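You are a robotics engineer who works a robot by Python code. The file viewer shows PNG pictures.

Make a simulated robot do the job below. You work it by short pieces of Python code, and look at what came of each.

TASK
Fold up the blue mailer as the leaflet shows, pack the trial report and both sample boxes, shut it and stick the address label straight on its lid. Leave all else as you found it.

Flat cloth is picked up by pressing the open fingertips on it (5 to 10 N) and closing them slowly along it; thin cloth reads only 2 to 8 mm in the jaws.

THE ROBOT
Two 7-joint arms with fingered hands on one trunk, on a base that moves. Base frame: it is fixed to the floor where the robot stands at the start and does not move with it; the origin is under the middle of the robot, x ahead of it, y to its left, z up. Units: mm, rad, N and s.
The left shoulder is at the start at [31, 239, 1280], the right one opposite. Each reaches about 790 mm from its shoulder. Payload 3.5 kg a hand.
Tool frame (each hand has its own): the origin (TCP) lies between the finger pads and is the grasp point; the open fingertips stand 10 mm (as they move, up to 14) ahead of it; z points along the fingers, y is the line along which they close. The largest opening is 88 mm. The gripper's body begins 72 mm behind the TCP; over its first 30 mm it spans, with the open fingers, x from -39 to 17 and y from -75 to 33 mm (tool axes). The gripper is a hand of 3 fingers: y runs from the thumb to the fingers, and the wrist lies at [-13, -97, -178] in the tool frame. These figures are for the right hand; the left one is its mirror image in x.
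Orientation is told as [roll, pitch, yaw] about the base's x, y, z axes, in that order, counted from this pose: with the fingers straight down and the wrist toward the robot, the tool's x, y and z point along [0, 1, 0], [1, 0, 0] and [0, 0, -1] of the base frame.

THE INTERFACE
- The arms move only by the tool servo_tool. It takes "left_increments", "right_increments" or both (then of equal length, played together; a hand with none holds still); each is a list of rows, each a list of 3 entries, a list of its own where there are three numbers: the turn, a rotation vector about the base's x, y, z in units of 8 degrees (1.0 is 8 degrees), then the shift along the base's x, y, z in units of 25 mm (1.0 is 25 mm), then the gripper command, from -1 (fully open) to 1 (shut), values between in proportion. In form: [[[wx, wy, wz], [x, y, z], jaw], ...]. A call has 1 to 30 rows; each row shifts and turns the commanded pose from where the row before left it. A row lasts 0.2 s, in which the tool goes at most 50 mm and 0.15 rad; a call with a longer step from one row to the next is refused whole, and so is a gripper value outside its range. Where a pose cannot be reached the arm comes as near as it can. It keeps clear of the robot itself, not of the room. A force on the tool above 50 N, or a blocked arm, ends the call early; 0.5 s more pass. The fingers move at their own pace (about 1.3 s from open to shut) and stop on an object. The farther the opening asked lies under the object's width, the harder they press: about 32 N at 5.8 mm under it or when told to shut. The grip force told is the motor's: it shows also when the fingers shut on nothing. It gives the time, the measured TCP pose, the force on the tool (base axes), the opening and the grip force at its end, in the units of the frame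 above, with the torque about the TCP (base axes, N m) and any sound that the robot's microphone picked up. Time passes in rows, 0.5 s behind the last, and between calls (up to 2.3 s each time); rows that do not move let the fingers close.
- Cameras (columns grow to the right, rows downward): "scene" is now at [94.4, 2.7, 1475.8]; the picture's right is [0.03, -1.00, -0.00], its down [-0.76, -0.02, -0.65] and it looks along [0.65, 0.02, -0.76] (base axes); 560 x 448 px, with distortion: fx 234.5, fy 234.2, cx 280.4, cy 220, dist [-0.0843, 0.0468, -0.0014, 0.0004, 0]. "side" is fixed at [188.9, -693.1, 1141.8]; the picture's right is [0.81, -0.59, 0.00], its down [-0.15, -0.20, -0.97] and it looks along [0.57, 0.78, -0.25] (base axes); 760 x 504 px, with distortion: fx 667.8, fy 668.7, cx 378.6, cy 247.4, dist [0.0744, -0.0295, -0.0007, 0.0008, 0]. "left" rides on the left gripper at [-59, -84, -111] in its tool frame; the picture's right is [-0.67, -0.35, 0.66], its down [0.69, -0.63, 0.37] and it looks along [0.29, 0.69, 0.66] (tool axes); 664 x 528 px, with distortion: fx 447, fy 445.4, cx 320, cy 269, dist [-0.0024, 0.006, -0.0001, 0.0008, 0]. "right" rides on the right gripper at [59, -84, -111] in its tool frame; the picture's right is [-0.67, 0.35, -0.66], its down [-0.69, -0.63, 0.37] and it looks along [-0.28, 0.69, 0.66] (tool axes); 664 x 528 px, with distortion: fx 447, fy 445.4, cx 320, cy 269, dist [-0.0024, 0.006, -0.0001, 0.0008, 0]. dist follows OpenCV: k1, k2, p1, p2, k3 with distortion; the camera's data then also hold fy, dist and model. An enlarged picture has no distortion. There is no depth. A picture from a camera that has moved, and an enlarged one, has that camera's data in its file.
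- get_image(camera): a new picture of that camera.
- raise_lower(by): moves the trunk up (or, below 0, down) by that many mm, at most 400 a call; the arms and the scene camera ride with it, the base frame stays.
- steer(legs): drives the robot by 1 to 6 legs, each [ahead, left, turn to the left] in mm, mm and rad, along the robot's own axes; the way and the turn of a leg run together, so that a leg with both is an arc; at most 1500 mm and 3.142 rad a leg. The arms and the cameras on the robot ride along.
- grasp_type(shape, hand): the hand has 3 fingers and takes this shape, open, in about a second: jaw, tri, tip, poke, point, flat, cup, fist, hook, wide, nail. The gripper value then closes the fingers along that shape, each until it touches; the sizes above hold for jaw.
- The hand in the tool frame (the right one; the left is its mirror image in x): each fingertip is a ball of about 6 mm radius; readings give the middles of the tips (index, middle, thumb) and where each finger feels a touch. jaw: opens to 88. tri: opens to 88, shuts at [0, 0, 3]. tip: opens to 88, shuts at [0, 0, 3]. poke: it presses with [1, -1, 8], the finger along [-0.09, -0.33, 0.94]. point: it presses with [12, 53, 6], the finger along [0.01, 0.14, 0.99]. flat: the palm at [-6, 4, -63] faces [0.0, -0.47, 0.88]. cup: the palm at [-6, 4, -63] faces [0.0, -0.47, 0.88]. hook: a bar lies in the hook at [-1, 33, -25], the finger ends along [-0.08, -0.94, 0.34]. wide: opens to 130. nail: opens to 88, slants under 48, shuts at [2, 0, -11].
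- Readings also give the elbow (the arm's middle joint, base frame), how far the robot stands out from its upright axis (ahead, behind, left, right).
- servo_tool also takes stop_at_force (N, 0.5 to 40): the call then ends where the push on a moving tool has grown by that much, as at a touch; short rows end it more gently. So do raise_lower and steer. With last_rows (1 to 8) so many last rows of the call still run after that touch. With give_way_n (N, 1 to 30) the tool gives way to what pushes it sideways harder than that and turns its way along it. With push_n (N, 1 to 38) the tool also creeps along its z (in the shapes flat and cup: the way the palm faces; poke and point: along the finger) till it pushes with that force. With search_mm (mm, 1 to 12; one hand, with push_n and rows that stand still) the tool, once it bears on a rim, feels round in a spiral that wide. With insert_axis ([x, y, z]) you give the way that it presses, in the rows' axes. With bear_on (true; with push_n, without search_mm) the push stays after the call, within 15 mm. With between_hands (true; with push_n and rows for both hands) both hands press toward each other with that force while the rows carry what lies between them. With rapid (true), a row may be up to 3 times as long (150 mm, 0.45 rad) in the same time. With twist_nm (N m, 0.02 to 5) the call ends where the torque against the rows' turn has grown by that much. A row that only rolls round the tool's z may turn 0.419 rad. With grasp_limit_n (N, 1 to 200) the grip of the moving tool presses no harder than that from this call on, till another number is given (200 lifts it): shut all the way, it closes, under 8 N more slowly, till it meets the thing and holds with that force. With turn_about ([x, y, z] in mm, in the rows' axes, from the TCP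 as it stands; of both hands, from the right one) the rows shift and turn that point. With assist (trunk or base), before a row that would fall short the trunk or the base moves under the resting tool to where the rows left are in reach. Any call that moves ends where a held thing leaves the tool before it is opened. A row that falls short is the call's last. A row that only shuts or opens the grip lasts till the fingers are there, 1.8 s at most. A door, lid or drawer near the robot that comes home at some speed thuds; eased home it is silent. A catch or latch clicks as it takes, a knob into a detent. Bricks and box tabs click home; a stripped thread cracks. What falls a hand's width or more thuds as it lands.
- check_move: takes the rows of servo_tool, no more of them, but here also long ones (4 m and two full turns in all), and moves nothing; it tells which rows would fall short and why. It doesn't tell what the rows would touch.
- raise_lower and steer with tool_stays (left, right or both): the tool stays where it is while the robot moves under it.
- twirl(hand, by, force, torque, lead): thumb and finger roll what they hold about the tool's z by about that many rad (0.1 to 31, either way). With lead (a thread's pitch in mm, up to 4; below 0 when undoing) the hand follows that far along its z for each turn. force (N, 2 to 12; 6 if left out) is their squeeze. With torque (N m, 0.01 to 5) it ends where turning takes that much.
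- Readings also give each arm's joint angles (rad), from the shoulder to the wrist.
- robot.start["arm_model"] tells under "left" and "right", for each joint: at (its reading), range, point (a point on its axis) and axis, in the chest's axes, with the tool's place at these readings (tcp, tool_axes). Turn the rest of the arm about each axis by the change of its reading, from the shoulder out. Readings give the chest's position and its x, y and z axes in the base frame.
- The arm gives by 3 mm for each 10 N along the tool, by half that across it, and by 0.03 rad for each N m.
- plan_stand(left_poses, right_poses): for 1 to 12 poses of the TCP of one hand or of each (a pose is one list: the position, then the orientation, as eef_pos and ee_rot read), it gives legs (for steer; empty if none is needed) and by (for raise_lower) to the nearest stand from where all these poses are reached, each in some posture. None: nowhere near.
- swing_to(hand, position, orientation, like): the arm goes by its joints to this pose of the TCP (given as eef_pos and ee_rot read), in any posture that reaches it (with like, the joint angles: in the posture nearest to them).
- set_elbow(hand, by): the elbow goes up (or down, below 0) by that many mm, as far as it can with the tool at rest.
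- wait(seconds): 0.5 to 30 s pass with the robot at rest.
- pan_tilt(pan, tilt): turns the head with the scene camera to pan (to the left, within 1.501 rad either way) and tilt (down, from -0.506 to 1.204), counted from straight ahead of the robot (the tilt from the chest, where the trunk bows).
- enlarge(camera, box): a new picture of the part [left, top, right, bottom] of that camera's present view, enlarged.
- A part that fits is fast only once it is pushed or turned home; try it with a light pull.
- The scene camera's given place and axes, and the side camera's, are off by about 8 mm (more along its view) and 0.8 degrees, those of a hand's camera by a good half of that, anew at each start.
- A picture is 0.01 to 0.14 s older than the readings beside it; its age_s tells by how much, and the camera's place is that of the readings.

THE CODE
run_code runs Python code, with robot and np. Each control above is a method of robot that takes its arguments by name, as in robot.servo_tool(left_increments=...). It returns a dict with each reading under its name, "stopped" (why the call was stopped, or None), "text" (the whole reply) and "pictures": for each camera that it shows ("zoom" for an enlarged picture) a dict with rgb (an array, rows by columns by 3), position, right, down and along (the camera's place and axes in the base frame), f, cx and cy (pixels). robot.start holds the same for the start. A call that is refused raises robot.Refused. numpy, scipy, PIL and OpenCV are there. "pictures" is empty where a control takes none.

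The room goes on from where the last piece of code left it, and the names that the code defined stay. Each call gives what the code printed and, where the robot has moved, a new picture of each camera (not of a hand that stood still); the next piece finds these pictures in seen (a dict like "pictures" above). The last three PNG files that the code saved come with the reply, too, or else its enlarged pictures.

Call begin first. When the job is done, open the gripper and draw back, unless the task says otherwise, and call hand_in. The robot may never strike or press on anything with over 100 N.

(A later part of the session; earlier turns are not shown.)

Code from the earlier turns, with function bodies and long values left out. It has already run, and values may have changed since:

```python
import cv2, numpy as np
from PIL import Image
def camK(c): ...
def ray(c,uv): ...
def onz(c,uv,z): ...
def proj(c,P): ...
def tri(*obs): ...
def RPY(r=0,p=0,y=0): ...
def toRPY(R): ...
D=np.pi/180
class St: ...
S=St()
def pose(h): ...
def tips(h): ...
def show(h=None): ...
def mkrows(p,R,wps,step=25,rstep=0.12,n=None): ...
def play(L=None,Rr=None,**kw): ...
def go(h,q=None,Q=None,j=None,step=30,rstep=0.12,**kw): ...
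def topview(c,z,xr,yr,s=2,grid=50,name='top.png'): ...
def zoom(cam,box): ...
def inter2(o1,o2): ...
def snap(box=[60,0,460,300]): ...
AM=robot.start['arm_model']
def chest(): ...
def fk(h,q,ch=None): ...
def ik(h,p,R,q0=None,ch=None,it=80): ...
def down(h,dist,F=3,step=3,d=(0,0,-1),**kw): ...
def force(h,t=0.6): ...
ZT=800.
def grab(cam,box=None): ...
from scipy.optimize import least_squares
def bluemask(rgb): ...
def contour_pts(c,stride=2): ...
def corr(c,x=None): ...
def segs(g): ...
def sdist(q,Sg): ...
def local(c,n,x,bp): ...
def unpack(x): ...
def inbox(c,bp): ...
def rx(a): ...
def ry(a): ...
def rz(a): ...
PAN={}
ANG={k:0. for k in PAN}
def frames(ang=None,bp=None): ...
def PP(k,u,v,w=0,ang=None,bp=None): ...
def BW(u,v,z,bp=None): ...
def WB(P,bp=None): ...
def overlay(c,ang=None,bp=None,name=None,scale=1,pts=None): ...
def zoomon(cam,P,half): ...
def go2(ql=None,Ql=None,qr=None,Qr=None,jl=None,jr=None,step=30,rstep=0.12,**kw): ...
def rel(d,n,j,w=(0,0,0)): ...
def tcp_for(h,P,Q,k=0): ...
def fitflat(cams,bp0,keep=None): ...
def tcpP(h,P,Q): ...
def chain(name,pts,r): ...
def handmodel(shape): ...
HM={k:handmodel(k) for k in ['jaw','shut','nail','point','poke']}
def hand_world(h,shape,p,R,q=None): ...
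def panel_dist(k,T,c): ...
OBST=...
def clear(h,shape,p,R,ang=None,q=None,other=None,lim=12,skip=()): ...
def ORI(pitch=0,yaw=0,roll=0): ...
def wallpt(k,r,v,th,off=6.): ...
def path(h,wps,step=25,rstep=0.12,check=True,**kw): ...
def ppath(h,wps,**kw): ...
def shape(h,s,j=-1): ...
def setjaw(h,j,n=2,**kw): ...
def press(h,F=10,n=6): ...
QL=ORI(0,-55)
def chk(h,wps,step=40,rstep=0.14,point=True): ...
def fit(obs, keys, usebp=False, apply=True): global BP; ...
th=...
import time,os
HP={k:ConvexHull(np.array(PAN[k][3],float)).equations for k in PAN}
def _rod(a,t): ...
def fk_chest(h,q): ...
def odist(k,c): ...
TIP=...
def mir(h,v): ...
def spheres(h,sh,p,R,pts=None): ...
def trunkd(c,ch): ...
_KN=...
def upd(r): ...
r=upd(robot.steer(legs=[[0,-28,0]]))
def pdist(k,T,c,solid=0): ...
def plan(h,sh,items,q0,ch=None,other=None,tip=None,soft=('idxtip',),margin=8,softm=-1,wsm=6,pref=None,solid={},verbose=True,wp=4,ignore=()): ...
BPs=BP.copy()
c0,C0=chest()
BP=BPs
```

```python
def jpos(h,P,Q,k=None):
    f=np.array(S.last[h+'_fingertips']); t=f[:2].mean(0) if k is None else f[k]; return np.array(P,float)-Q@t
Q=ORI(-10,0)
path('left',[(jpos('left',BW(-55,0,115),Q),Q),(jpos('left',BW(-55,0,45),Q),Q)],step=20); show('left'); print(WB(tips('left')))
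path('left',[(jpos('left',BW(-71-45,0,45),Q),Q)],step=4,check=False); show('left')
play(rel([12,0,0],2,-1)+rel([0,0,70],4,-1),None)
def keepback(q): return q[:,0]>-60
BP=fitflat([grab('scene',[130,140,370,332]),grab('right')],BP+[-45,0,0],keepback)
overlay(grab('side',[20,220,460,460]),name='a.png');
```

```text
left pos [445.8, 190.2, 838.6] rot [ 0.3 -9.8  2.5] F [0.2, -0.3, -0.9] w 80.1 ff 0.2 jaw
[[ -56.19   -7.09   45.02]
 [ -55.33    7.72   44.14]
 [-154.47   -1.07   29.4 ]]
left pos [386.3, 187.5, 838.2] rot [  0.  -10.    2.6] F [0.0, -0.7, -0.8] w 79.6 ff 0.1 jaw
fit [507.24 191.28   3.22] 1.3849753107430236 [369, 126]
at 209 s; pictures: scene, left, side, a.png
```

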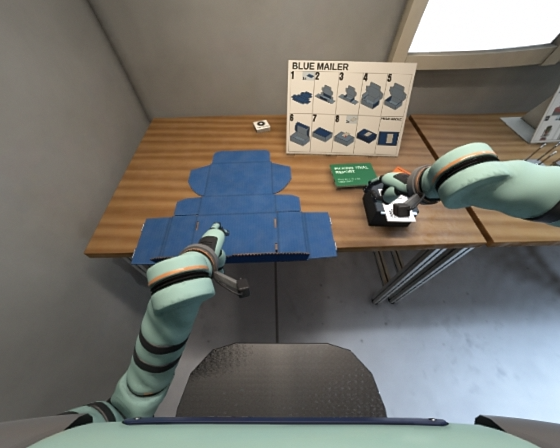

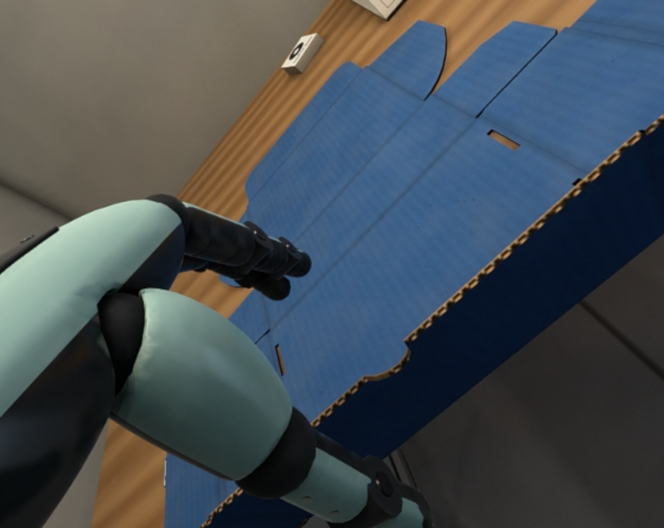

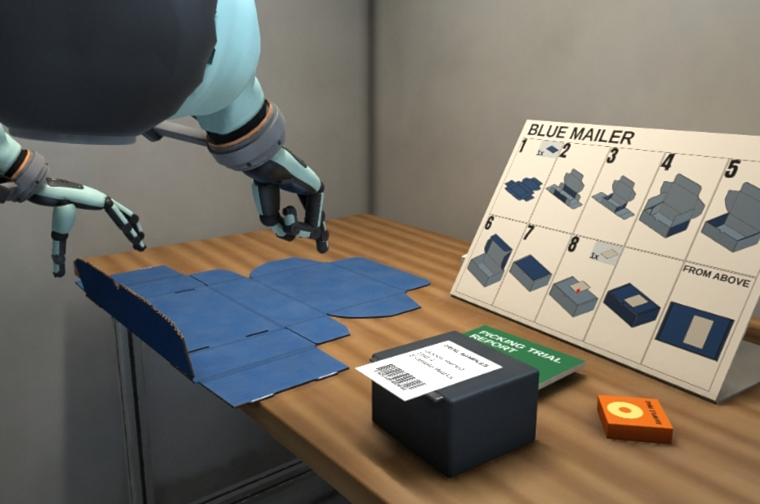

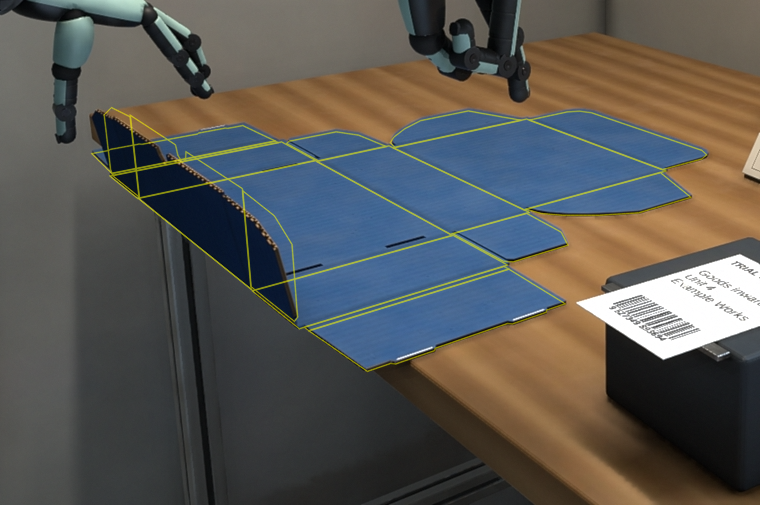

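```python
upd(robot.wait(seconds=5))
cs=grab('side',[20,220,460,460])
BP=fitflat([cs,grab('left'),grab('right')],BP,keepback)
fitflat([grab('scene',[130,140,370,332])],BP,keepback)
c=grab('side',[60,240,260,400]); overlay(c,{'F':73},name='a.png');
overlay(grab('left'),{'F':73},name='b.png');
```

```text
fit [508.05 192.36   3.1 ] 1.0104388480800075 [377, 183, 60]
fit [506.7  191.78   3.01] 0.6535818333081267 [378]
at 214 s; pictures: scene, side, a.png, b.png
```

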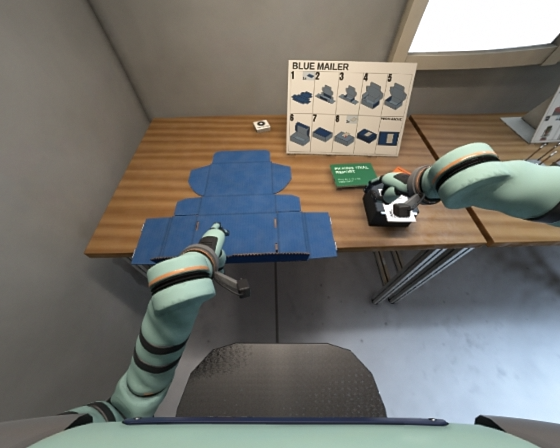

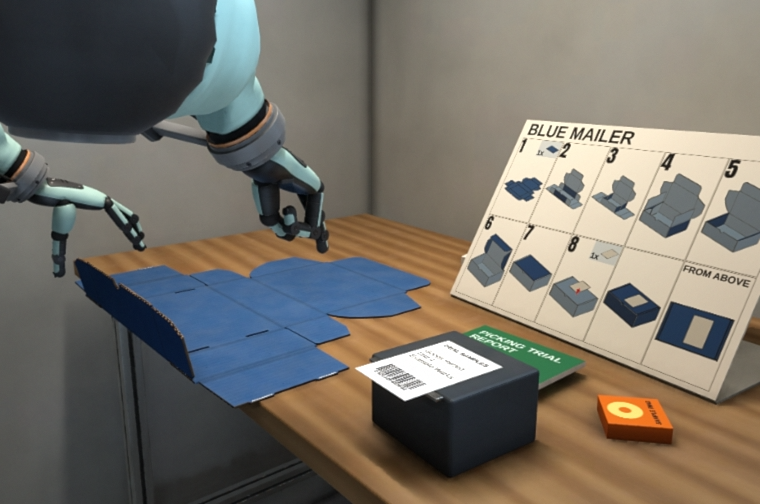

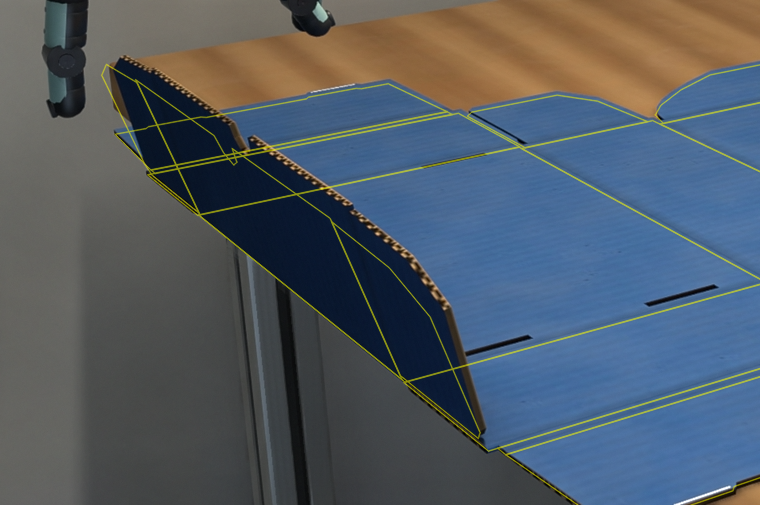

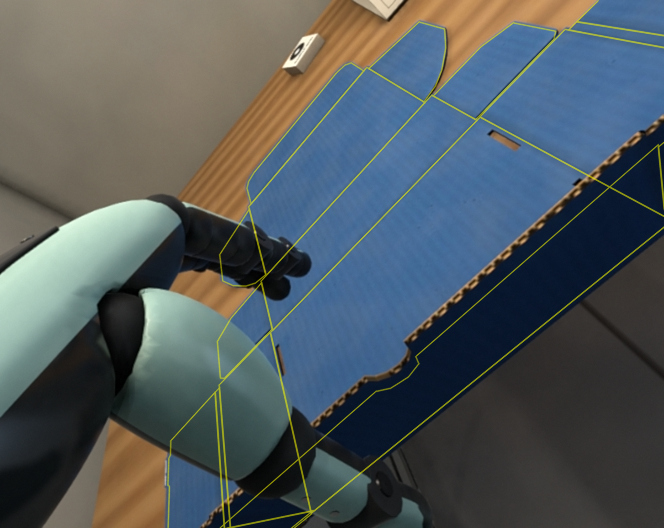

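```python
ANG['F']=79.; ANG['tilt']=0.
def frames(ang=None,bp=None):
    ang={**ANG,**(ang or {})}; bp=BP if bp is None else bp; T={}
    for k,(par,hp,ax,poly) in PAN.items():
        if par is None:
            R,t=rz(bp[2]),np.array([bp[0],bp[1],ZT+1.5])
            if ang['tilt']:
                e=np.array([461.5,197,800.]); Rt=_rod(rz(2.1)@np.array([0,-1.,0]),ang['tilt']*D); R,t=Rt@R,Rt@(t-e)+e
            T[k]=(R,t)
        else:
            R,t=T[par]; Ri=_rod(np.array(ax,float),ang[k]*D); h=np.r_[hp,0.]
            T[k]=(R@Ri,t+R@(h-Ri@h))
    return T
c0,C0=chest(); ch=(c0+[145,0,0],C0)
for pit,yaw in [(-12,-55),(-12,-40),(-12,-70)]:
    Q=ORI(pit,yaw); 
    for tl in (0,12):
        p=PP('floor',-68,50,7,{'tilt':tl})-Q@np.array([0,-50.4,0.6]); q,e,pts=ik('left',p,Q,ch=ch)
        n,c,r=spheres('left','jaw',p,Q,pts); T=frames({'tilt':tl}); n=np.array(n)
        print(pit,yaw,tl,np.round(q,1),round(e,3),pts[3],pts[5],{x+'/'+k:round((pdist(k,T,c)-r)[n==x].min()) for k in PAN for x in set(n) if (pdist(k,T,c)-r)[n==x].min()<10})
items=[(PP('DR',240,v,-o,a),a) for v,o,a in [(-200,24,{'tilt':11}),(-156,24,{'tilt':11}),(-156,22,{'B':16}),(-156,20,{'B':25}),(-156,15,{'B':40}),(-156,12,{'B':55}),(-156,10,{'B':70}),(-156,8,{'B':85}),(-156,8,{'B':100})]]
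print([np.round(i[0]) for i in items])
q0,e,_=ik('right',tcpP('right',items[0][0],ORI(-30,70)),ORI(-30,70),[1,0.3,-1.5,1.,-0.5,0.5,1.5],ch)
PB,tot=plan('right','point',items,q0,ch,solid={'DR':1},pref=ORI(-38,82),soft=('idxtip','idx'),softm=0,wp=8)
```

```text
-12 -55 0 [-0.1  0.8 -0.5  2.4  0.9 -1.   0.1] 0.001 [185.64 505.84 954.48] [396.29 311.46 973.34] {'thumbtip/floor': -1, 'thumb/F': 7, 'thumbtip/F': 6, 'thenar/F': 9}
-12 -55 12 [-0.1  0.8 -0.5  2.4  0.9 -1.   0.2] 0.001 [189.93 512.46 960.05] [394.96 311.46 968.49] {'midtip/floor': 4, 'idxtip/floor': 7, 'thumbtip/floor': -1, 'thumbtip/F': 6}
-12 -40 0 [-0.2  0.7 -0.5  2.4  0.6 -1.1  0.4] 0.0 [160.75 482.14 940.13] [378.97 298.32 973.31] {'thumbtip/floor': -1, 'thumb/F': 7, 'thumbtip/F': 6, 'thenar/F': 10}
-12 -40 12 [-0.2  0.7 -0.5  2.4  0.6 -1.   0.5] 0.0 [165.27 490.26 945.39] [377.69 298.27 968.45] {'midtip/floor': 1, 'idxtip/floor': 3, 'thumbtip/floor': -1, 'thumbtip/F': 6}
-12 -70 0 [-0.1  0.9 -0.5  2.4  1.2 -1.  -0.2] 0.0 [210.98 519.97 965.01] [416.6  319.56 973.32] {'thumbtip/floor': -1, 'thumb/F': 8, 'thumbtip/F': 6, 'thenar/F': 8}
-12 -70 12 [-0.1  0.9 -0.5  2.4  1.2 -1.  -0.2] 0.0 [215.25 525.62 970.75] [415.32 319.51 968.46] {'midtip/floor': 9, 'thumbtip/floor': -1, 'thumbtip/F': 6}
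[array([757.,   6., 833.]), array([755.,  50., 833.]), array([756.,  50., 824.]), array([750.,  49., 851.]), array([728.,  48., 893.]), array([698.,  46., 926.]), array([660.,  44., 948.]), array([618.,  42., 960.]), array([576.,  40., 960.])]
0 [ -0. -29.  69.] err 0.0 [ 1.1  0.7 -1.4  1.  -0.4  0.8  1.1] {}
1 [  1. -33.  75.] err 0.0 [ 1.1  0.6 -1.4  0.8 -0.4  1.   0.9] {'idx/DR': -1}
2 [  5. -30.  75.] err 0.1 [ 1.2  0.5 -1.5  0.6 -0.5  1.1  1. ] {'idx/DR': -3}
3 [  3. -38.  78.] err 0.0 [ 1.1  0.5 -1.4  0.6 -0.4  1.2  0.8] {'idx/DR': -1}
4 [  4. -43.  83.] err 0.1 [ 1.1  0.6 -1.4  0.8 -0.4  1.3  0.8] {'idx/DR': -1}
5 [  5. -44.  85.] err 0.1 [ 1.1  0.7 -1.4  1.  -0.4  1.2  0.9] {'idx/DR': -1}
6 [  5. -43.  86.] err 0.1 [ 1.1  0.9 -1.4  1.3 -0.4  1.   1. ] {'idx/DR': -1}
7 [  5. -41.  86.] err 0.1 [ 1.1  1.  -1.4  1.6 -0.3  0.9  1.1] {'idx/DR': -1}
8 [  2. -39.  85.] err 0.0 [ 1.1  1.1 -1.4  1.9 -0.3  0.6  1.1] {}
at 214 s; pictures: none, as the robot has not moved
```

```python
path('left',[([400,230,940],ORI(-12,-45))])
r=upd(robot.steer(legs=[[145,0,0]])); print(r['robot x, y, heading'],r['chest position'],r['left_elbow'],r['right_elbow'])
Qa=ORI(-31,72)
ppath('right',[([700,-20,960],ORI(-20,45)),([757,0,900],Qa)]); print(S.last['right_elbow'],S.last['right_joint angles'])
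QL=ORI(-13,-62); th=np.array(S.last['left_fingertips'][2])
path('left',[(BW(-62,50,100)-QL@th,QL),(BW(-66,50,16)-QL@th,QL)],step=20); print(S.last['left_elbow'],WB(tips('left')))
ppath('right',[([757,2,835],Qa)],step=15); show(); print(S.last['right_elbow'],S.last['right_joint angles'])
```

```text
CHECK left hand would fall short: row 1, 2, 3, 4, 5, 6, 7 (row 1: joint 4 at its end (1 is at the shoulder); short by 6.0 mm and 0.105 rad; another posture of the arm reaches the last pose; with assist the robot looks for a place from which the rows are in reach)
left fingertips at the last pose, as now bent (base frame): [[433.0, 192.0, 949.0], [442.0, 202.0, 948.0], [363.0, 261.0, 929.0]]
Traceback (most recent call last):
  File "code41", line 2, in <module>
    path('left',[([400,230,940],ORI(-12,-45))])
    ~~~~^^^^^^^^^^^^^^^^^^^^^^^^^^^^^^^^^^^^^^^
  File "code27", line 7, in path
    if 'every row is in reach' not in t: print('CHECK',t); raise RuntimeError('unreachable')
                                                           ^^^^^^^^^^^^^^^^^^^^^^^^^^^^^^^^^
RuntimeError: unreachable
at 214 s; pictures: scene, side
```

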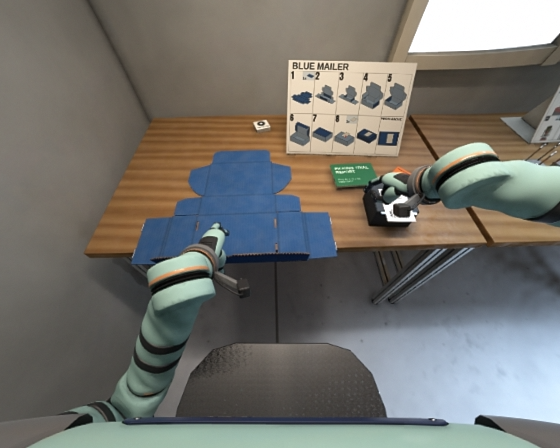

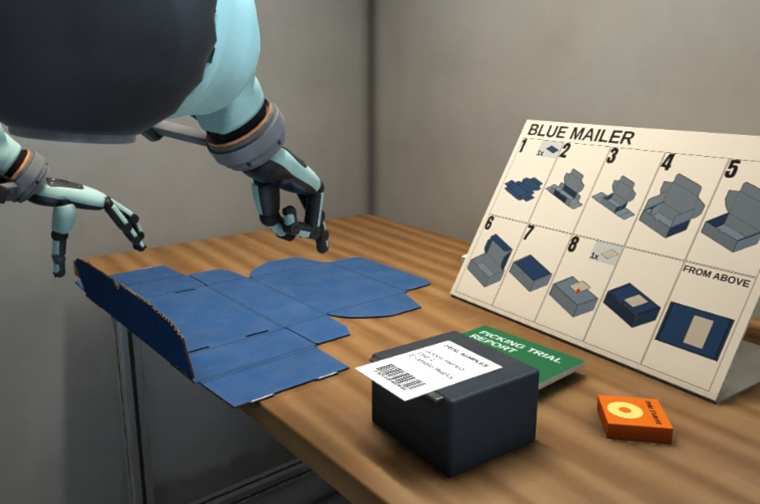

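```python
path('left',[([450,150,915],ORI(-12,-10)),([450,140,925],ORI(-12,-55))])
r=upd(robot.steer(legs=[[108,0,0],[0,0,0.21]])); print(r['robot x, y, heading'],r['chest position'],r['left_elbow'],r['right_elbow']); show()
Qa=ORI(-31,72)
ppath('right',[([700,-20,960],ORI(-20,45)),([757,0,900],Qa)]); print(S.last['right_elbow'],S.last['right_joint angles'])
QL=ORI(-13,-62); th=np.array(S.last['left_fingertips'][2])
path('left',[(BW(-55,50,100)-QL@th,QL),(BW(-66,50,16)-QL@th,QL)],step=20); print(S.last['left_elbow'],WB(tips('left')))
ppath('right',[([757,2,835],Qa)],step=15); show(); print(S.last['right_elbow'],S.last['right_joint angles'])
```

```text
[149.2, 59.8, 0.211] [155.9, 63.0, 1176.1] [245.8, 477.1, 940.3] [455.1, -386.6, 1165.5]
left pos [535.0, 221.4, 925.2] rot [ -0.3 -12.3 -40. ] F [0.7, 0.7, 0.0] w 82.4 ff 0.2 jaw
right pos [626.8, -59.5, 970.8] rot [-0.1  0.5 24.4] F [-0.1, 0.3, -0.2] w 80.8 ff 0.0 point
[461.9, -330.4, 1037.3] [0.703, 0.929, -0.651, 1.251, 2.548, -0.951, -1.168]
[160.6, 469.0, 915.5] [[-26.78 -39.37  36.5 ]
 [-13.78 -32.29  35.32]
 [-67.66  50.09  14.53]]
left pos [462.8, 196.5, 827.3] rot [  0.2 -13.2 -58.8] F [-0.8, -0.1, 0.3] w 82.4 ff 0.1 jaw
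right pos [755.8, -43.5, 807.0] rot [  0.  -30.8  75.3] F [0.1, 0.6, 0.3] w 80.8 ff 0.0 point
[456.9, -290.2, 995.2] [0.661, 0.742, -0.548, 1.023, 2.482, -1.072, -1.285]
at 225 s; pictures: scene, right, left, side
```

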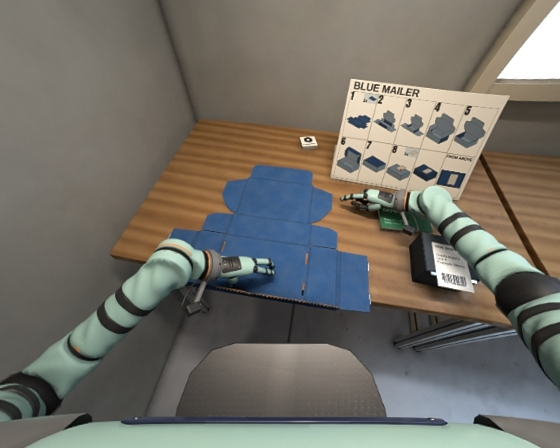

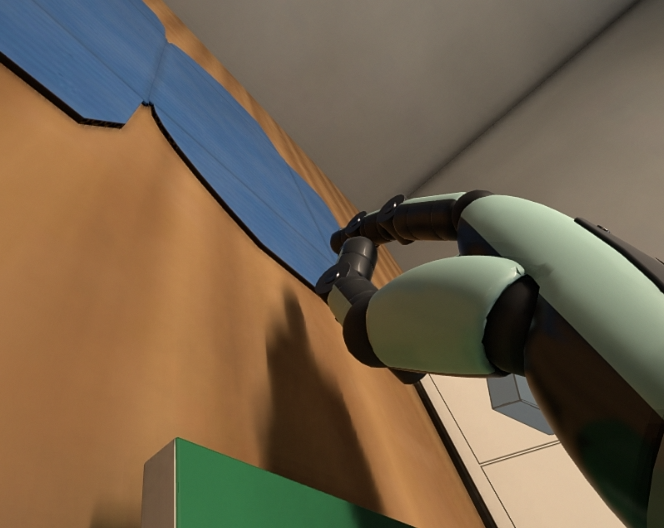

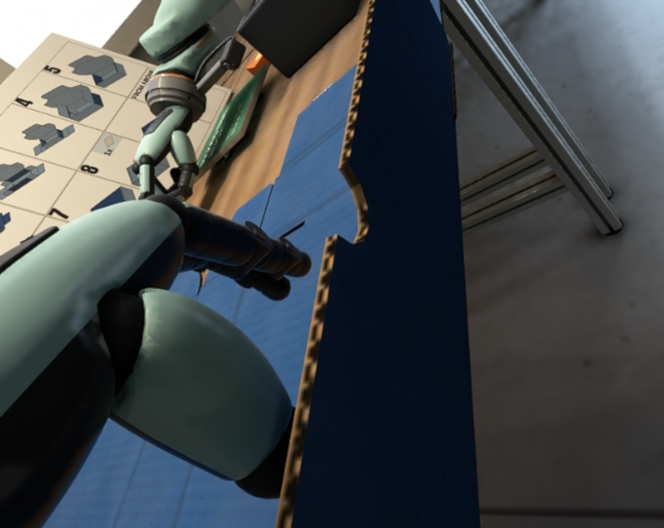

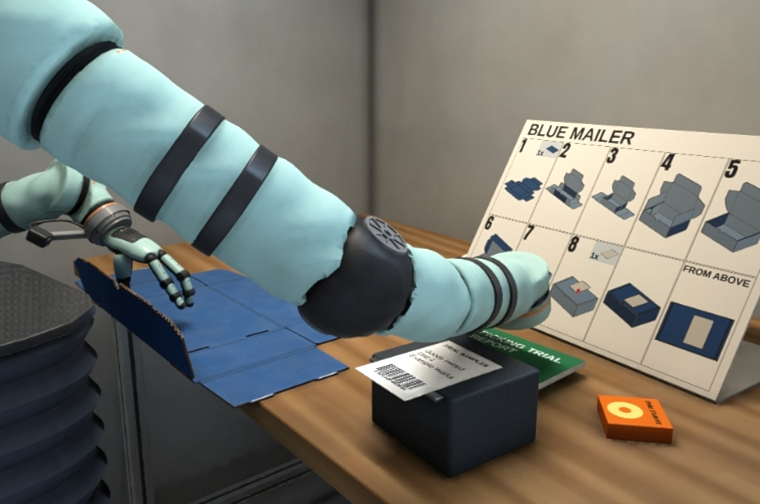

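```python
for dz in (6,2,2):
    r=play(rel([0,0,-dz],4,-1),None); print(WB(tips('left')[2]),r['left_force'],r.get('left_touch'))
```

```text
[-67.76  50.32  10.03] [-0.5, -0.6, 0.3] None
[-67.74  50.6    9.32] [0.9, -1.4, 2.6] [None, None, [-2.1, -56.3, 6.4]]
[-68.7   50.74   8.3 ] [-0.7, 2.8, 4.2] [None, None, [1.8, -55.2, 5.8]]
at 228 s; pictures: scene, left, side
```

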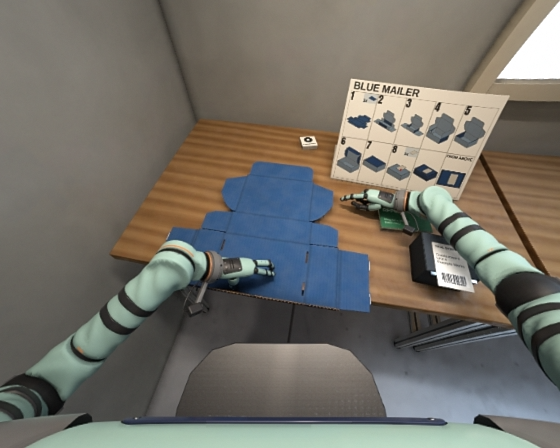

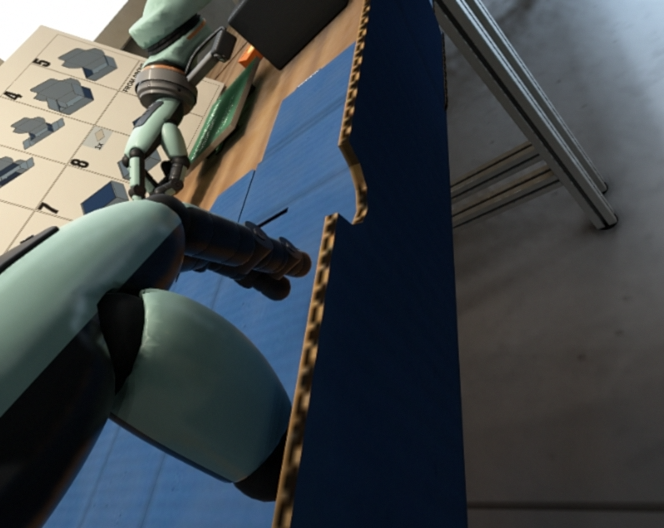

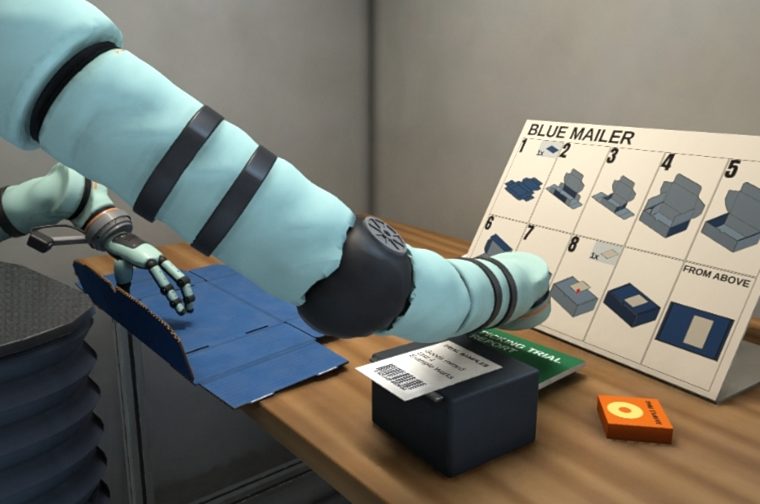

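```python
for dz in (1.5,1.5):
    r=play(rel([0,0,-dz],4,-1),None); print(WB(tips('left')[2]),r['left_force'],r.get('left_touch'))
c=grab('right'); overlay(c,{'tilt':8},name='a.png');
```

```text
[-68.52  48.25   7.57] [-1.7, 0.4, 5.5] [None, None, [3.9, -53.7, 6.4]]
[-68.32  49.51   5.37] [-2.0, 2.3, 5.8] [None, None, [4.8, -52.4, 5.6]]
at 233 s; pictures: scene, side, a.png
```

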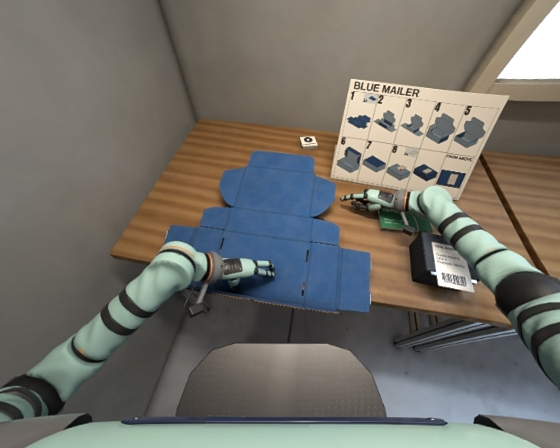

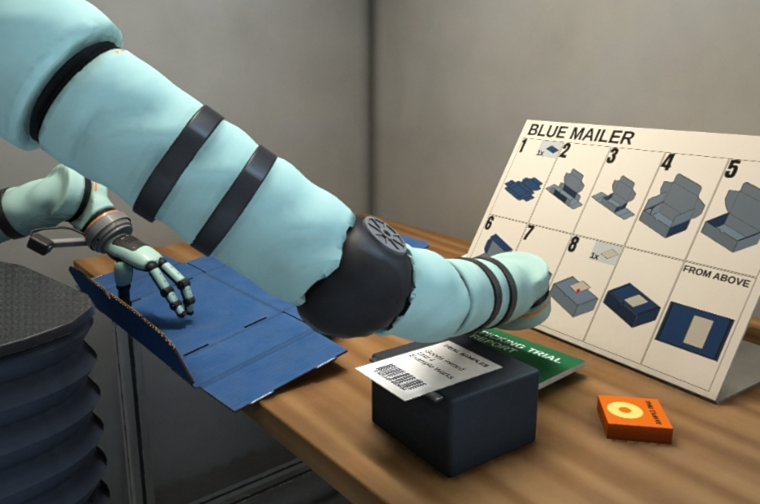

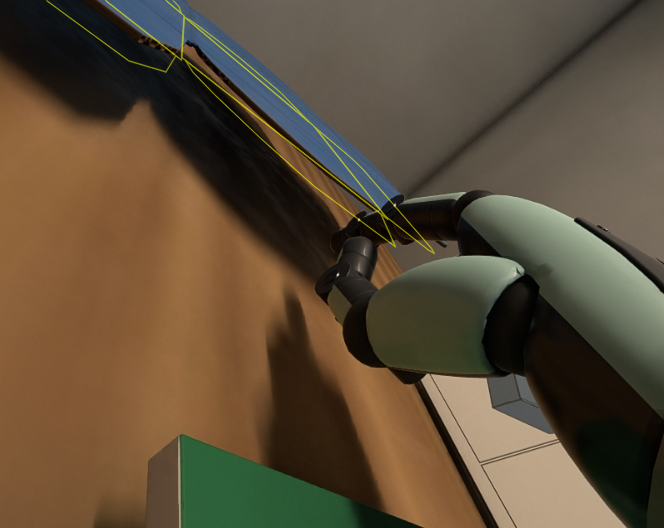

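```python
r=play(rel([0,0,-1.2],4,-1),None); print(WB(tips('left')[2]),r['left_force'])
Qb=ORI(-32,75)
ppath('right',[([757,10,830],Qb),([755,46,830],Qb)],step=6); print(force('right'),S.last.get('right_touch'))
a=grab('right')['rgb']
r=play(rel([0,0,12],8,-1),None); print(force('right'),S.last.get('right_touch'))
Image.fromarray(np.hstack([a,grab('right')['rgb']])).save('a.png')
```

```text
[-68.03  49.51   5.52] [-1.0, 1.7, 5.4]
[0.2 0.5 0.1] None
[ 1.2  0.5 -0.1] None
at 242 s; pictures: scene, right, left, side, a.png
```

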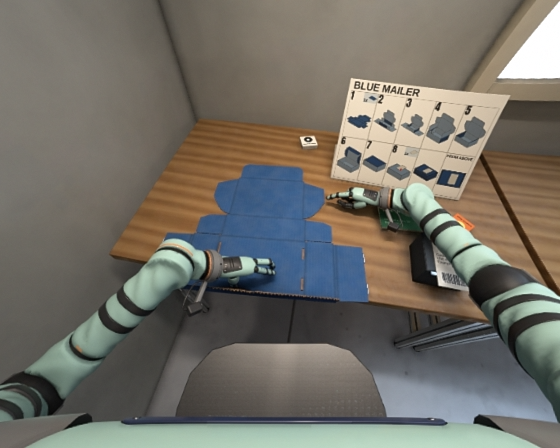

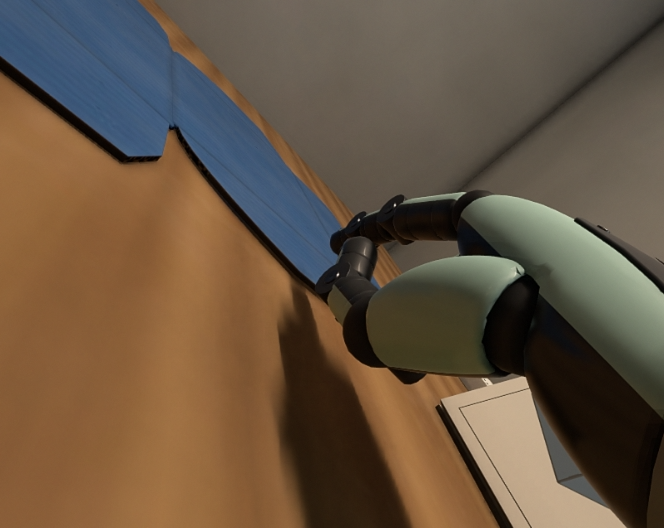

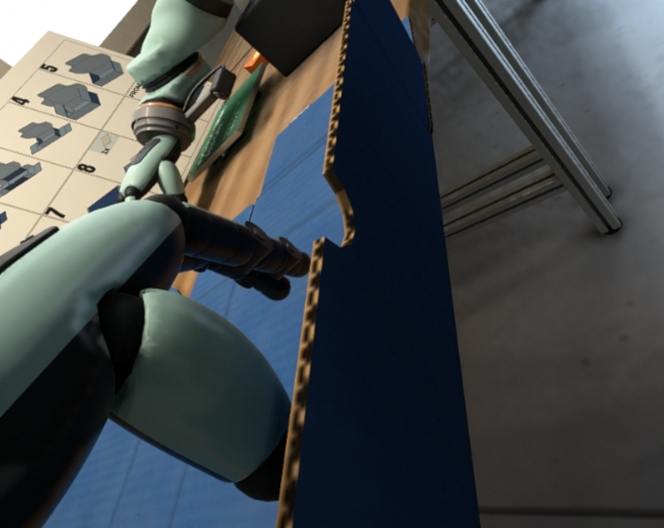

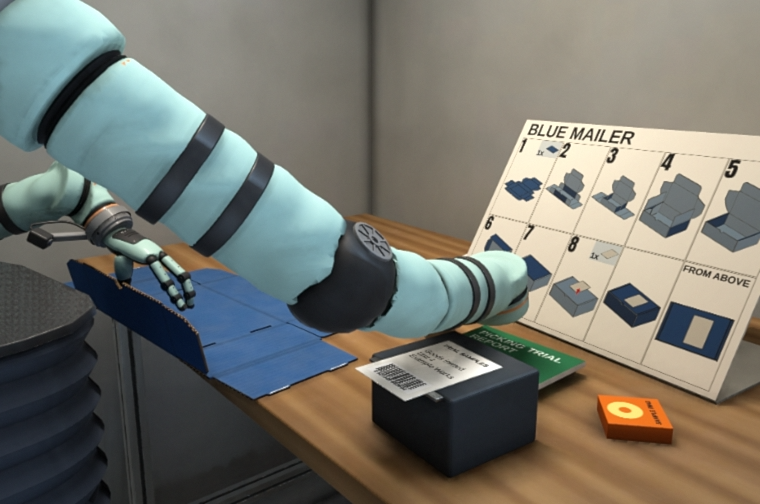

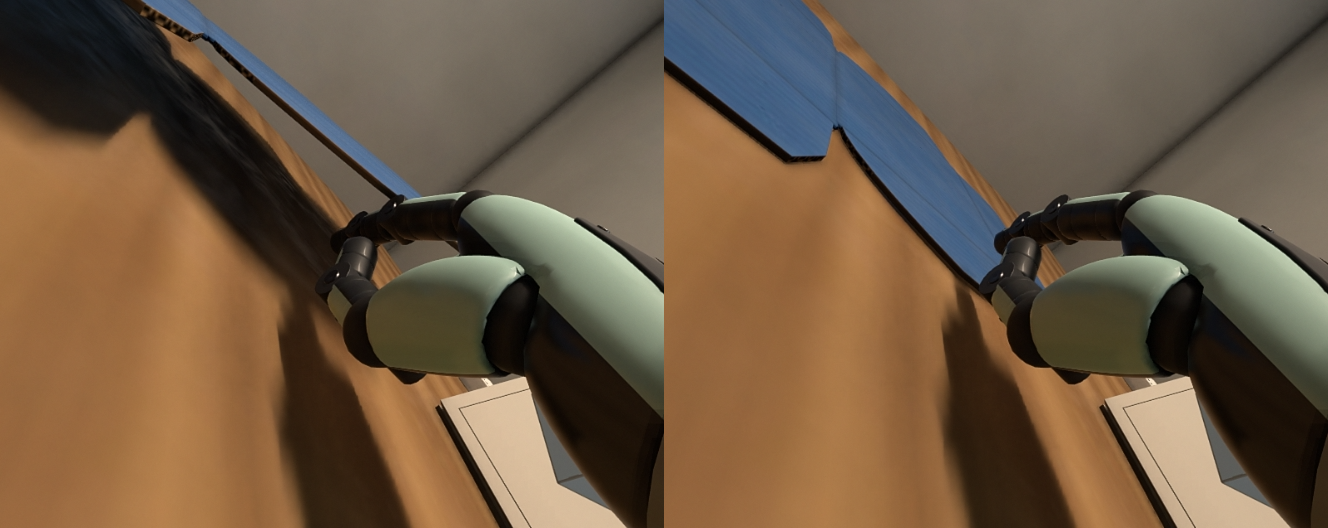

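```python
ppath('right',[([750,20,900],Qb),([680,0,990],ORI(-10,60))])
shape('right','flat'); r=setjaw('right',-1); print(r['right_fingertips'],r['right_joint angles'],r['right_elbow'])
BP=fitflat([grab('scene',[130,150,400,366]),grab('right')],BP+[8,5,4],keepback)
c=zoomon('scene',pose('right')[0],60); overlay(c,name='a.png',pts=tips('right'));
c=zoomon('side',pose('right')[0],130); overlay(c,name='b.png',pts=tips('right'));
```

```text
[[10.7, 80.1, -20.0], [-8.8, 89.2, -16.0], [33.9, 47.1, -38.7]] [0.878, 1.388, -0.794, 2.012, 1.789, -0.831, 0.087] [443.8, -392.9, 1160.0]
fit [510.82 199.62   7.49] 1.0200836548809424 [343, 305]
at 250 s; pictures: scene, right, side, a.png, b.png
```

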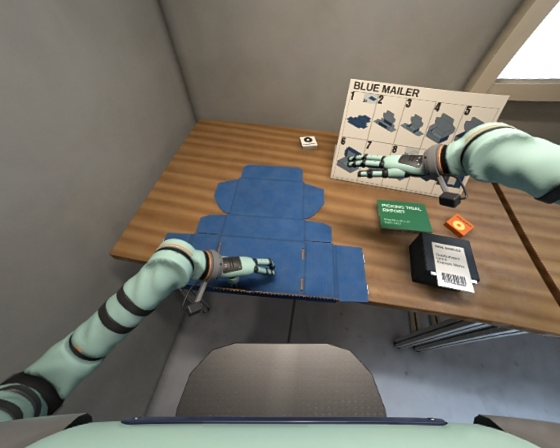

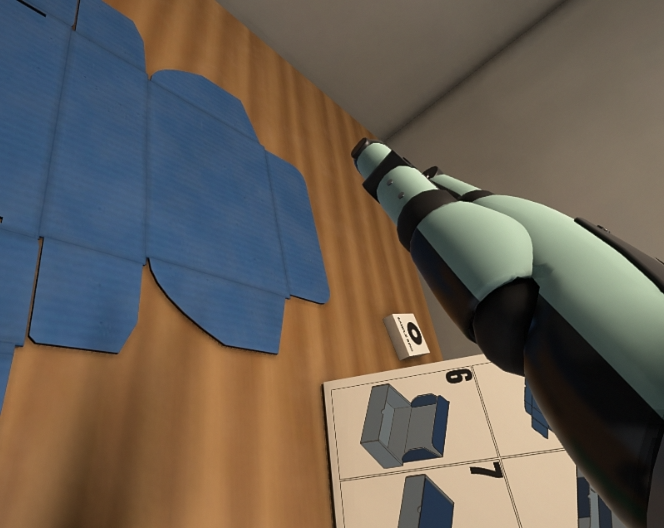

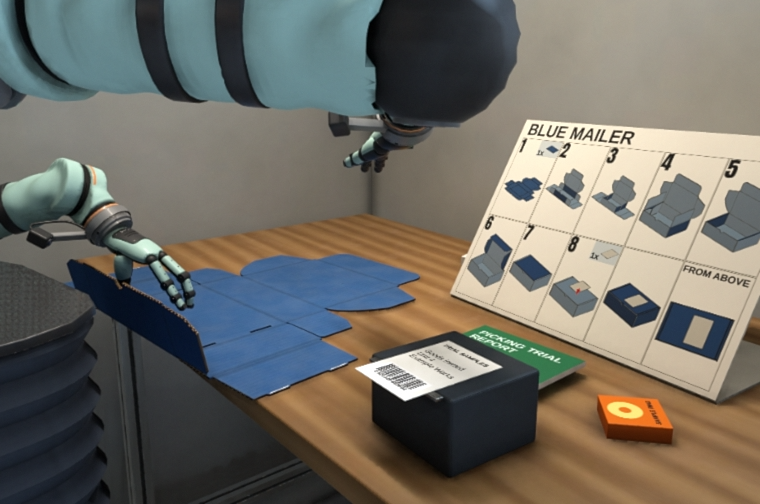

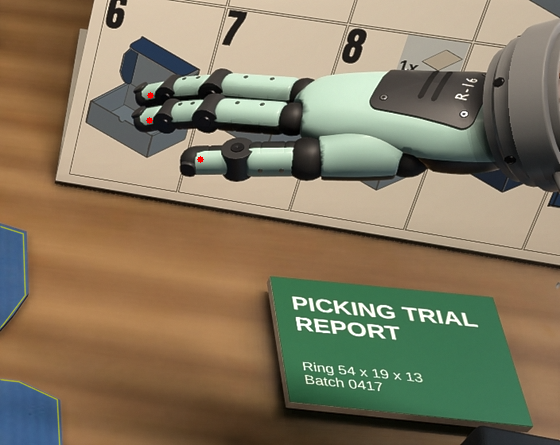

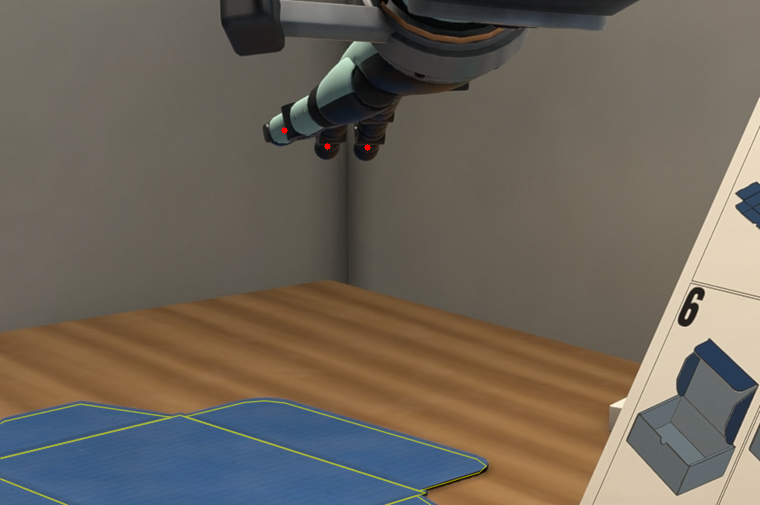

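```python
def addshape(name,parts):
    n,c,r=HM['jaw']; keep=[i for i,x in enumerate(n) if x in('palm','flange','wrist','cam')]
    s=[(n[i],c[i],r[i]) for i in keep]+parts; HM[name]=([a[0] for a in s],np.array([a[1] for a in s]),np.array([a[2] for a in s],float))
addshape('flat',chain('idx',[(10,27,-67),(10.5,57,-45),(10.6,71,-30)],7)+chain('idxtip',[(10.6,71,-30),(10.7,80,-20)],6)
  +chain('mid',[(-8,26,-66),(-8.5,62,-42),(-8.7,79,-26)],7)+chain('midtip',[(-8.7,79,-26),(-8.8,89,-16)],6)
  +chain('thenar',[(10,-22,-85),(21,-2,-72)],14)+chain('thumb',[(26,8,-66),(26,8,-66)],10)+chain('thumb',[(26,8,-66),(32,33,-50)],7)+chain('thumbtip',[(32,33,-50),(34,47,-39)],6))
TIP['flat']=np.array([-8.8,89,-16.])
def rolled(pitch,yaw,axis,a):  # base orientation turned about a box axis
    return _rod(rz(BP[2])@np.array(axis,float),a*D)@ORI(pitch,yaw)
spec=[(-200,24,{'tilt':11},0),(-138,24,{'tilt':11},0),(-138,22,{'B':17},8),(-138,19,{'B':28},20),(-138,17,{'B':40},32),(-138,15,{'B':55},47),(-138,15,{'B':70},62),(-138,15,{'B':85},77),(-138,15,{'B':100},92)]
items=[(PP('DR',260,v,-o,a),a) for v,o,a,_ in spec]; prefs=[rolled(-25,80 if k<10 else 86,(0,-1,0),k) for *_,k in spec]
print([np.round(i[0]) for i in items])
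q0,e,_=ik('right',items[0][0]-prefs[0]@TIP['flat'],prefs[0]); print(q0,e)
SOFT=('idxtip','idx','mid','midtip')
PB,tot=plan('right','flat',items,q0,solid={'DR':1},pref=prefs,soft=SOFT,softm=-1,wp=12,wsm=3)
```

```text
[array([793.,  35., 840.]), array([785.,  97., 839.]), array([785.,  96., 833.]), array([775.,  95., 869.]), array([756.,  93., 904.]), array([723.,  88., 940.]), array([683.,  83., 966.]), array([638.,  77., 980.]), array([592.,  71., 981.])]
[ 1.06  0.49 -0.65  0.19  2.64 -1.57 -1.47] 0.014627746520463596
0 [ -1. -23.  77.] err 0.0 [ 0.9  0.6 -0.7  0.6  2.5 -1.3 -1.4] {}
1 [ -2. -24.  80.] err 0.1 [ 1.   0.5 -0.8  0.6  2.5 -1.2 -1.4] {'idx/DR': -2}
2 [-14. -18.  89.] err 0.5 [ 1.   0.6 -0.9  0.6  2.6 -1.2 -1.6] {'idx/DR': -5, 'mid/DR': -3}
3 [-23. -23.  99.] err 0.1 [ 1.   0.6 -0.8  0.6  2.6 -1.3 -1.7] {'idx/DR': -3, 'mid/DR': -2}
4 [-37. -26. 105.] err 0.0 [ 0.8  0.6 -0.6  0.9  2.5 -1.1 -1.9] {'idx/DR': -2, 'mid/DR': -1}
5 [-54. -22. 114.] err 0.1 [ 0.7  0.7 -0.5  1.2  2.5 -1.  -2.1] {'idx/DR': -2, 'mid/DR': -1}
6 [-68. -16. 118.] err 0.1 [ 0.5  0.7 -0.4  1.5  2.4 -0.9 -2.2] {'idx/DR': -2, 'mid/DR': -1}
7 [-81.  -8. 121.] err 0.1 [ 0.4  0.7 -0.3  1.7  2.3 -0.9 -2.4] {'idx/DR': -2, 'mid/DR': -1}
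8 [-94.  -1. 122.] err 0.1 [ 0.2  0.6 -0.2  1.9  2.3 -0.9 -2.7] {'idx/DR': -2, 'mid/DR': -1}
at 250 s; pictures: none, as the robot has not moved
```

```python
r=upd(robot.steer(legs=[[29,-6,0]],tool_stays='left')); print(r['robot x, y, heading'],r['left_joint angles'],r['left_elbow'])
spec=[(-196,25,{'tilt':11},0),(-136,25,{'tilt':11},0),(-136,22,{'B':18},8),(-136,19,{'B':28},18),(-136,17,{'B':40},28),(-136,15,{'B':55},40),(-136,15,{'B':70},52),(-136,15,{'B':85},64),(-136,15,{'B':100},76)]
items=[(PP('DR',256,v,-o,a),a) for v,o,a,_ in spec]; prefs=[rolled(-23,80 if k<10 else 84,(0,-1,0),k) for *_,k in spec]
q0,e,_=ik('right',items[0][0]-prefs[0]@TIP['flat'],prefs[0]); print(q0,e)
PB,tot=plan('right','flat',items,q0,solid={'DR':1},pref=prefs,soft=SOFT,softm=-1,wp=15,wsm=3)
wps=[(PB[0][0]+[0,0,60],PB[0][1])]+[(p,R) for p,R,q in PB]
print(chk('right',wps,point=False))
th=np.array(S.last['left_fingertips'][2]); print(WB(tips('left')))
```

```text
[178.2, 66.0, 0.21] [0.094, 0.606, -0.524, 2.271, 1.237, -1.262, -0.103] [162.4, 467.6, 916.1]
[ 0.82  0.68 -0.65  0.8   2.48 -1.32 -1.28] 0.0002711525957908558
0 [ -0. -23.  80.] err 0.0 [ 0.8  0.7 -0.7  0.8  2.5 -1.3 -1.3] {}
1 [ -0. -24.  80.] err 0.0 [ 0.8  0.6 -0.7  0.9  2.4 -1.2 -1.3] {'idx/DR': -1}
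2 [ -8. -20.  93.] err 0.3 [ 1.   0.5 -0.7  0.6  2.5 -1.4 -1.5] {'idx/DR': -4, 'mid/DR': -2}
3 [-20. -24. 100.] err 0.1 [ 0.9  0.6 -0.6  0.8  2.5 -1.3 -1.6] {'idx/DR': -2, 'mid/DR': -1}
4 [-35. -27. 105.] err 0.1 [ 0.7  0.6 -0.5  1.1  2.4 -1.1 -1.7] {'idx/DR': -2, 'mid/DR': 0}
5 [-49. -24. 113.] err 0.1 [ 0.6  0.7 -0.4  1.3  2.4 -1.1 -1.9] {'idx/DR': -3, 'mid/DR': 0}
6 [-61. -19. 119.] err 0.1 [ 0.5  0.7 -0.3  1.6  2.3 -1.  -2. ] {'idx/DR': -3}
7 [-72. -12. 123.] err 0.2 [ 0.3  0.7 -0.3  1.8  2.2 -0.9 -2.1] {'idx/DR': -3}
8 [-83.  -5. 125.] err 0.2 [ 0.2  0.7 -0.2  1.9  2.2 -0.9 -2.3] {'idx/DR': -3}
every row is in reach
[[-32.58 -44.35  35.75]
 [-19.07 -38.3   34.59]
 [-67.46  47.41  14.13]]
at 256 s; pictures: scene, right, side
```

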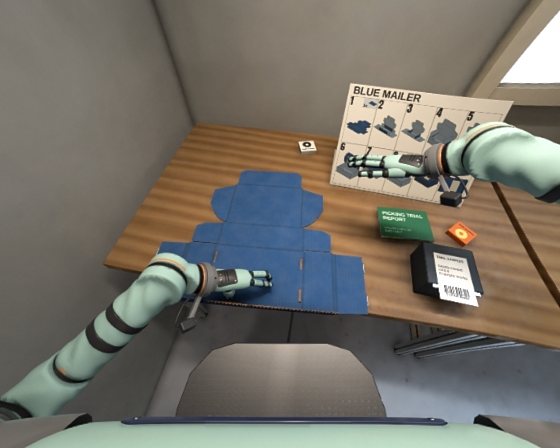

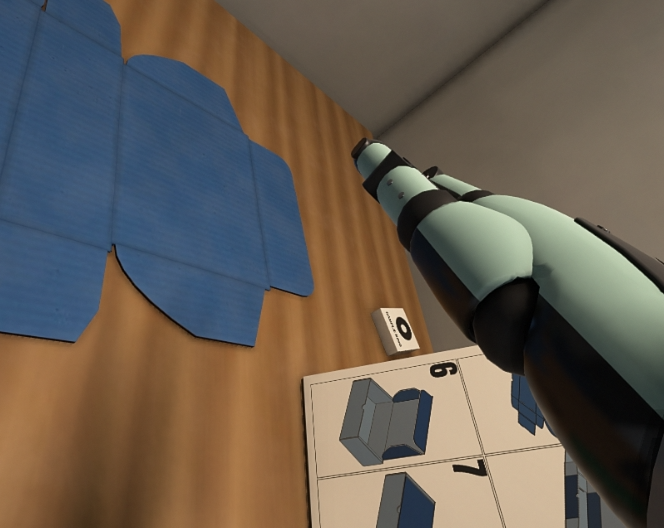

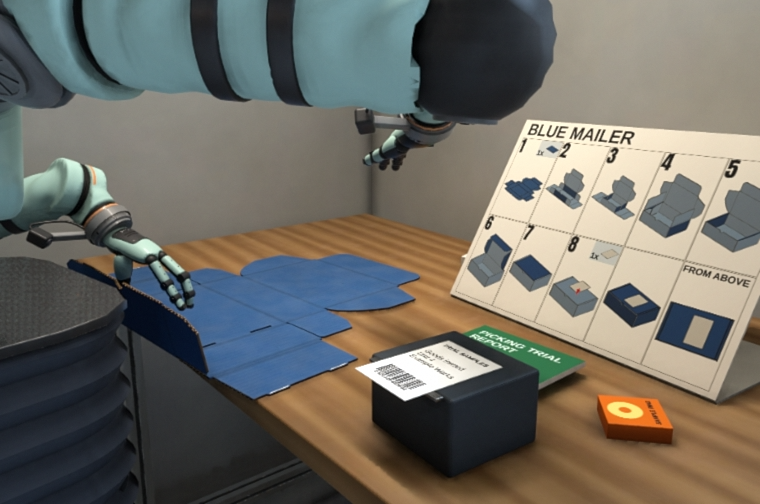

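```python
path('right',[(PB[0][0]+[0,0,70],PB[0][1])]); print(S.last['right_elbow'],S.last['right_joint angles'])
n,c,rr=spheres('right','flat',*pose('right'),fk('right',S.last['right_joint angles'])[2])
path('right',[PB[0][:2]],step=10); print(S.last['right_elbow'],S.last['right_joint angles'],tips('right'))
def obst_clear(h,sh):
    n,c,rr=spheres(h,sh,*pose(h),fk(h,S.last[h+'_joint angles'])[2]); return {k:(round(float((odist(k,c)-rr).min())),n[int((odist(k,c)-rr).argmin())]) for k in OBST}
print(obst_clear('right','flat'))
for dz in (5,2,2,1.5,1.5):
    r=play(rel([0,0,-dz],3,-1),None); print(WB(tips('left')[2]),r['left_force'])
overlay(grab('right'),{'tilt':11},name='a.png');
```

```text
[514.6, -294.1, 1033.9] [0.805, 0.824, -0.627, 1.094, 2.45, -1.29, -1.061]
[516.8, -256.3, 1006.9] [0.798, 0.667, -0.6, 0.82, 2.436, -1.34, -1.257] [[768.68  30.55 836.99]
 [788.61  39.61 836.84]
 [743.84  -6.07 841.35]]
{'dispenser': (32, 'forearm'), 'report': (20, 'cam'), 'leaflet': (42, 'forearm'), 'table': (31, 'midtip'), 'wall': (623, 'midtip')}
[-67.7   48.53   8.43] [-0.1, -0.2, 1.0]
[-67.98  48.78   8.53] [0.1, 0.8, 2.1]
[-66.94  47.05   6.9 ] [-0.8, 1.8, 5.6]
[-68.09  46.48   6.99] [-1.8, 1.1, 5.6]
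[-67.75  47.26   4.36] [-0.2, 1.6, 5.5]
at 267 s; pictures: scene, right, left, side, a.png
```

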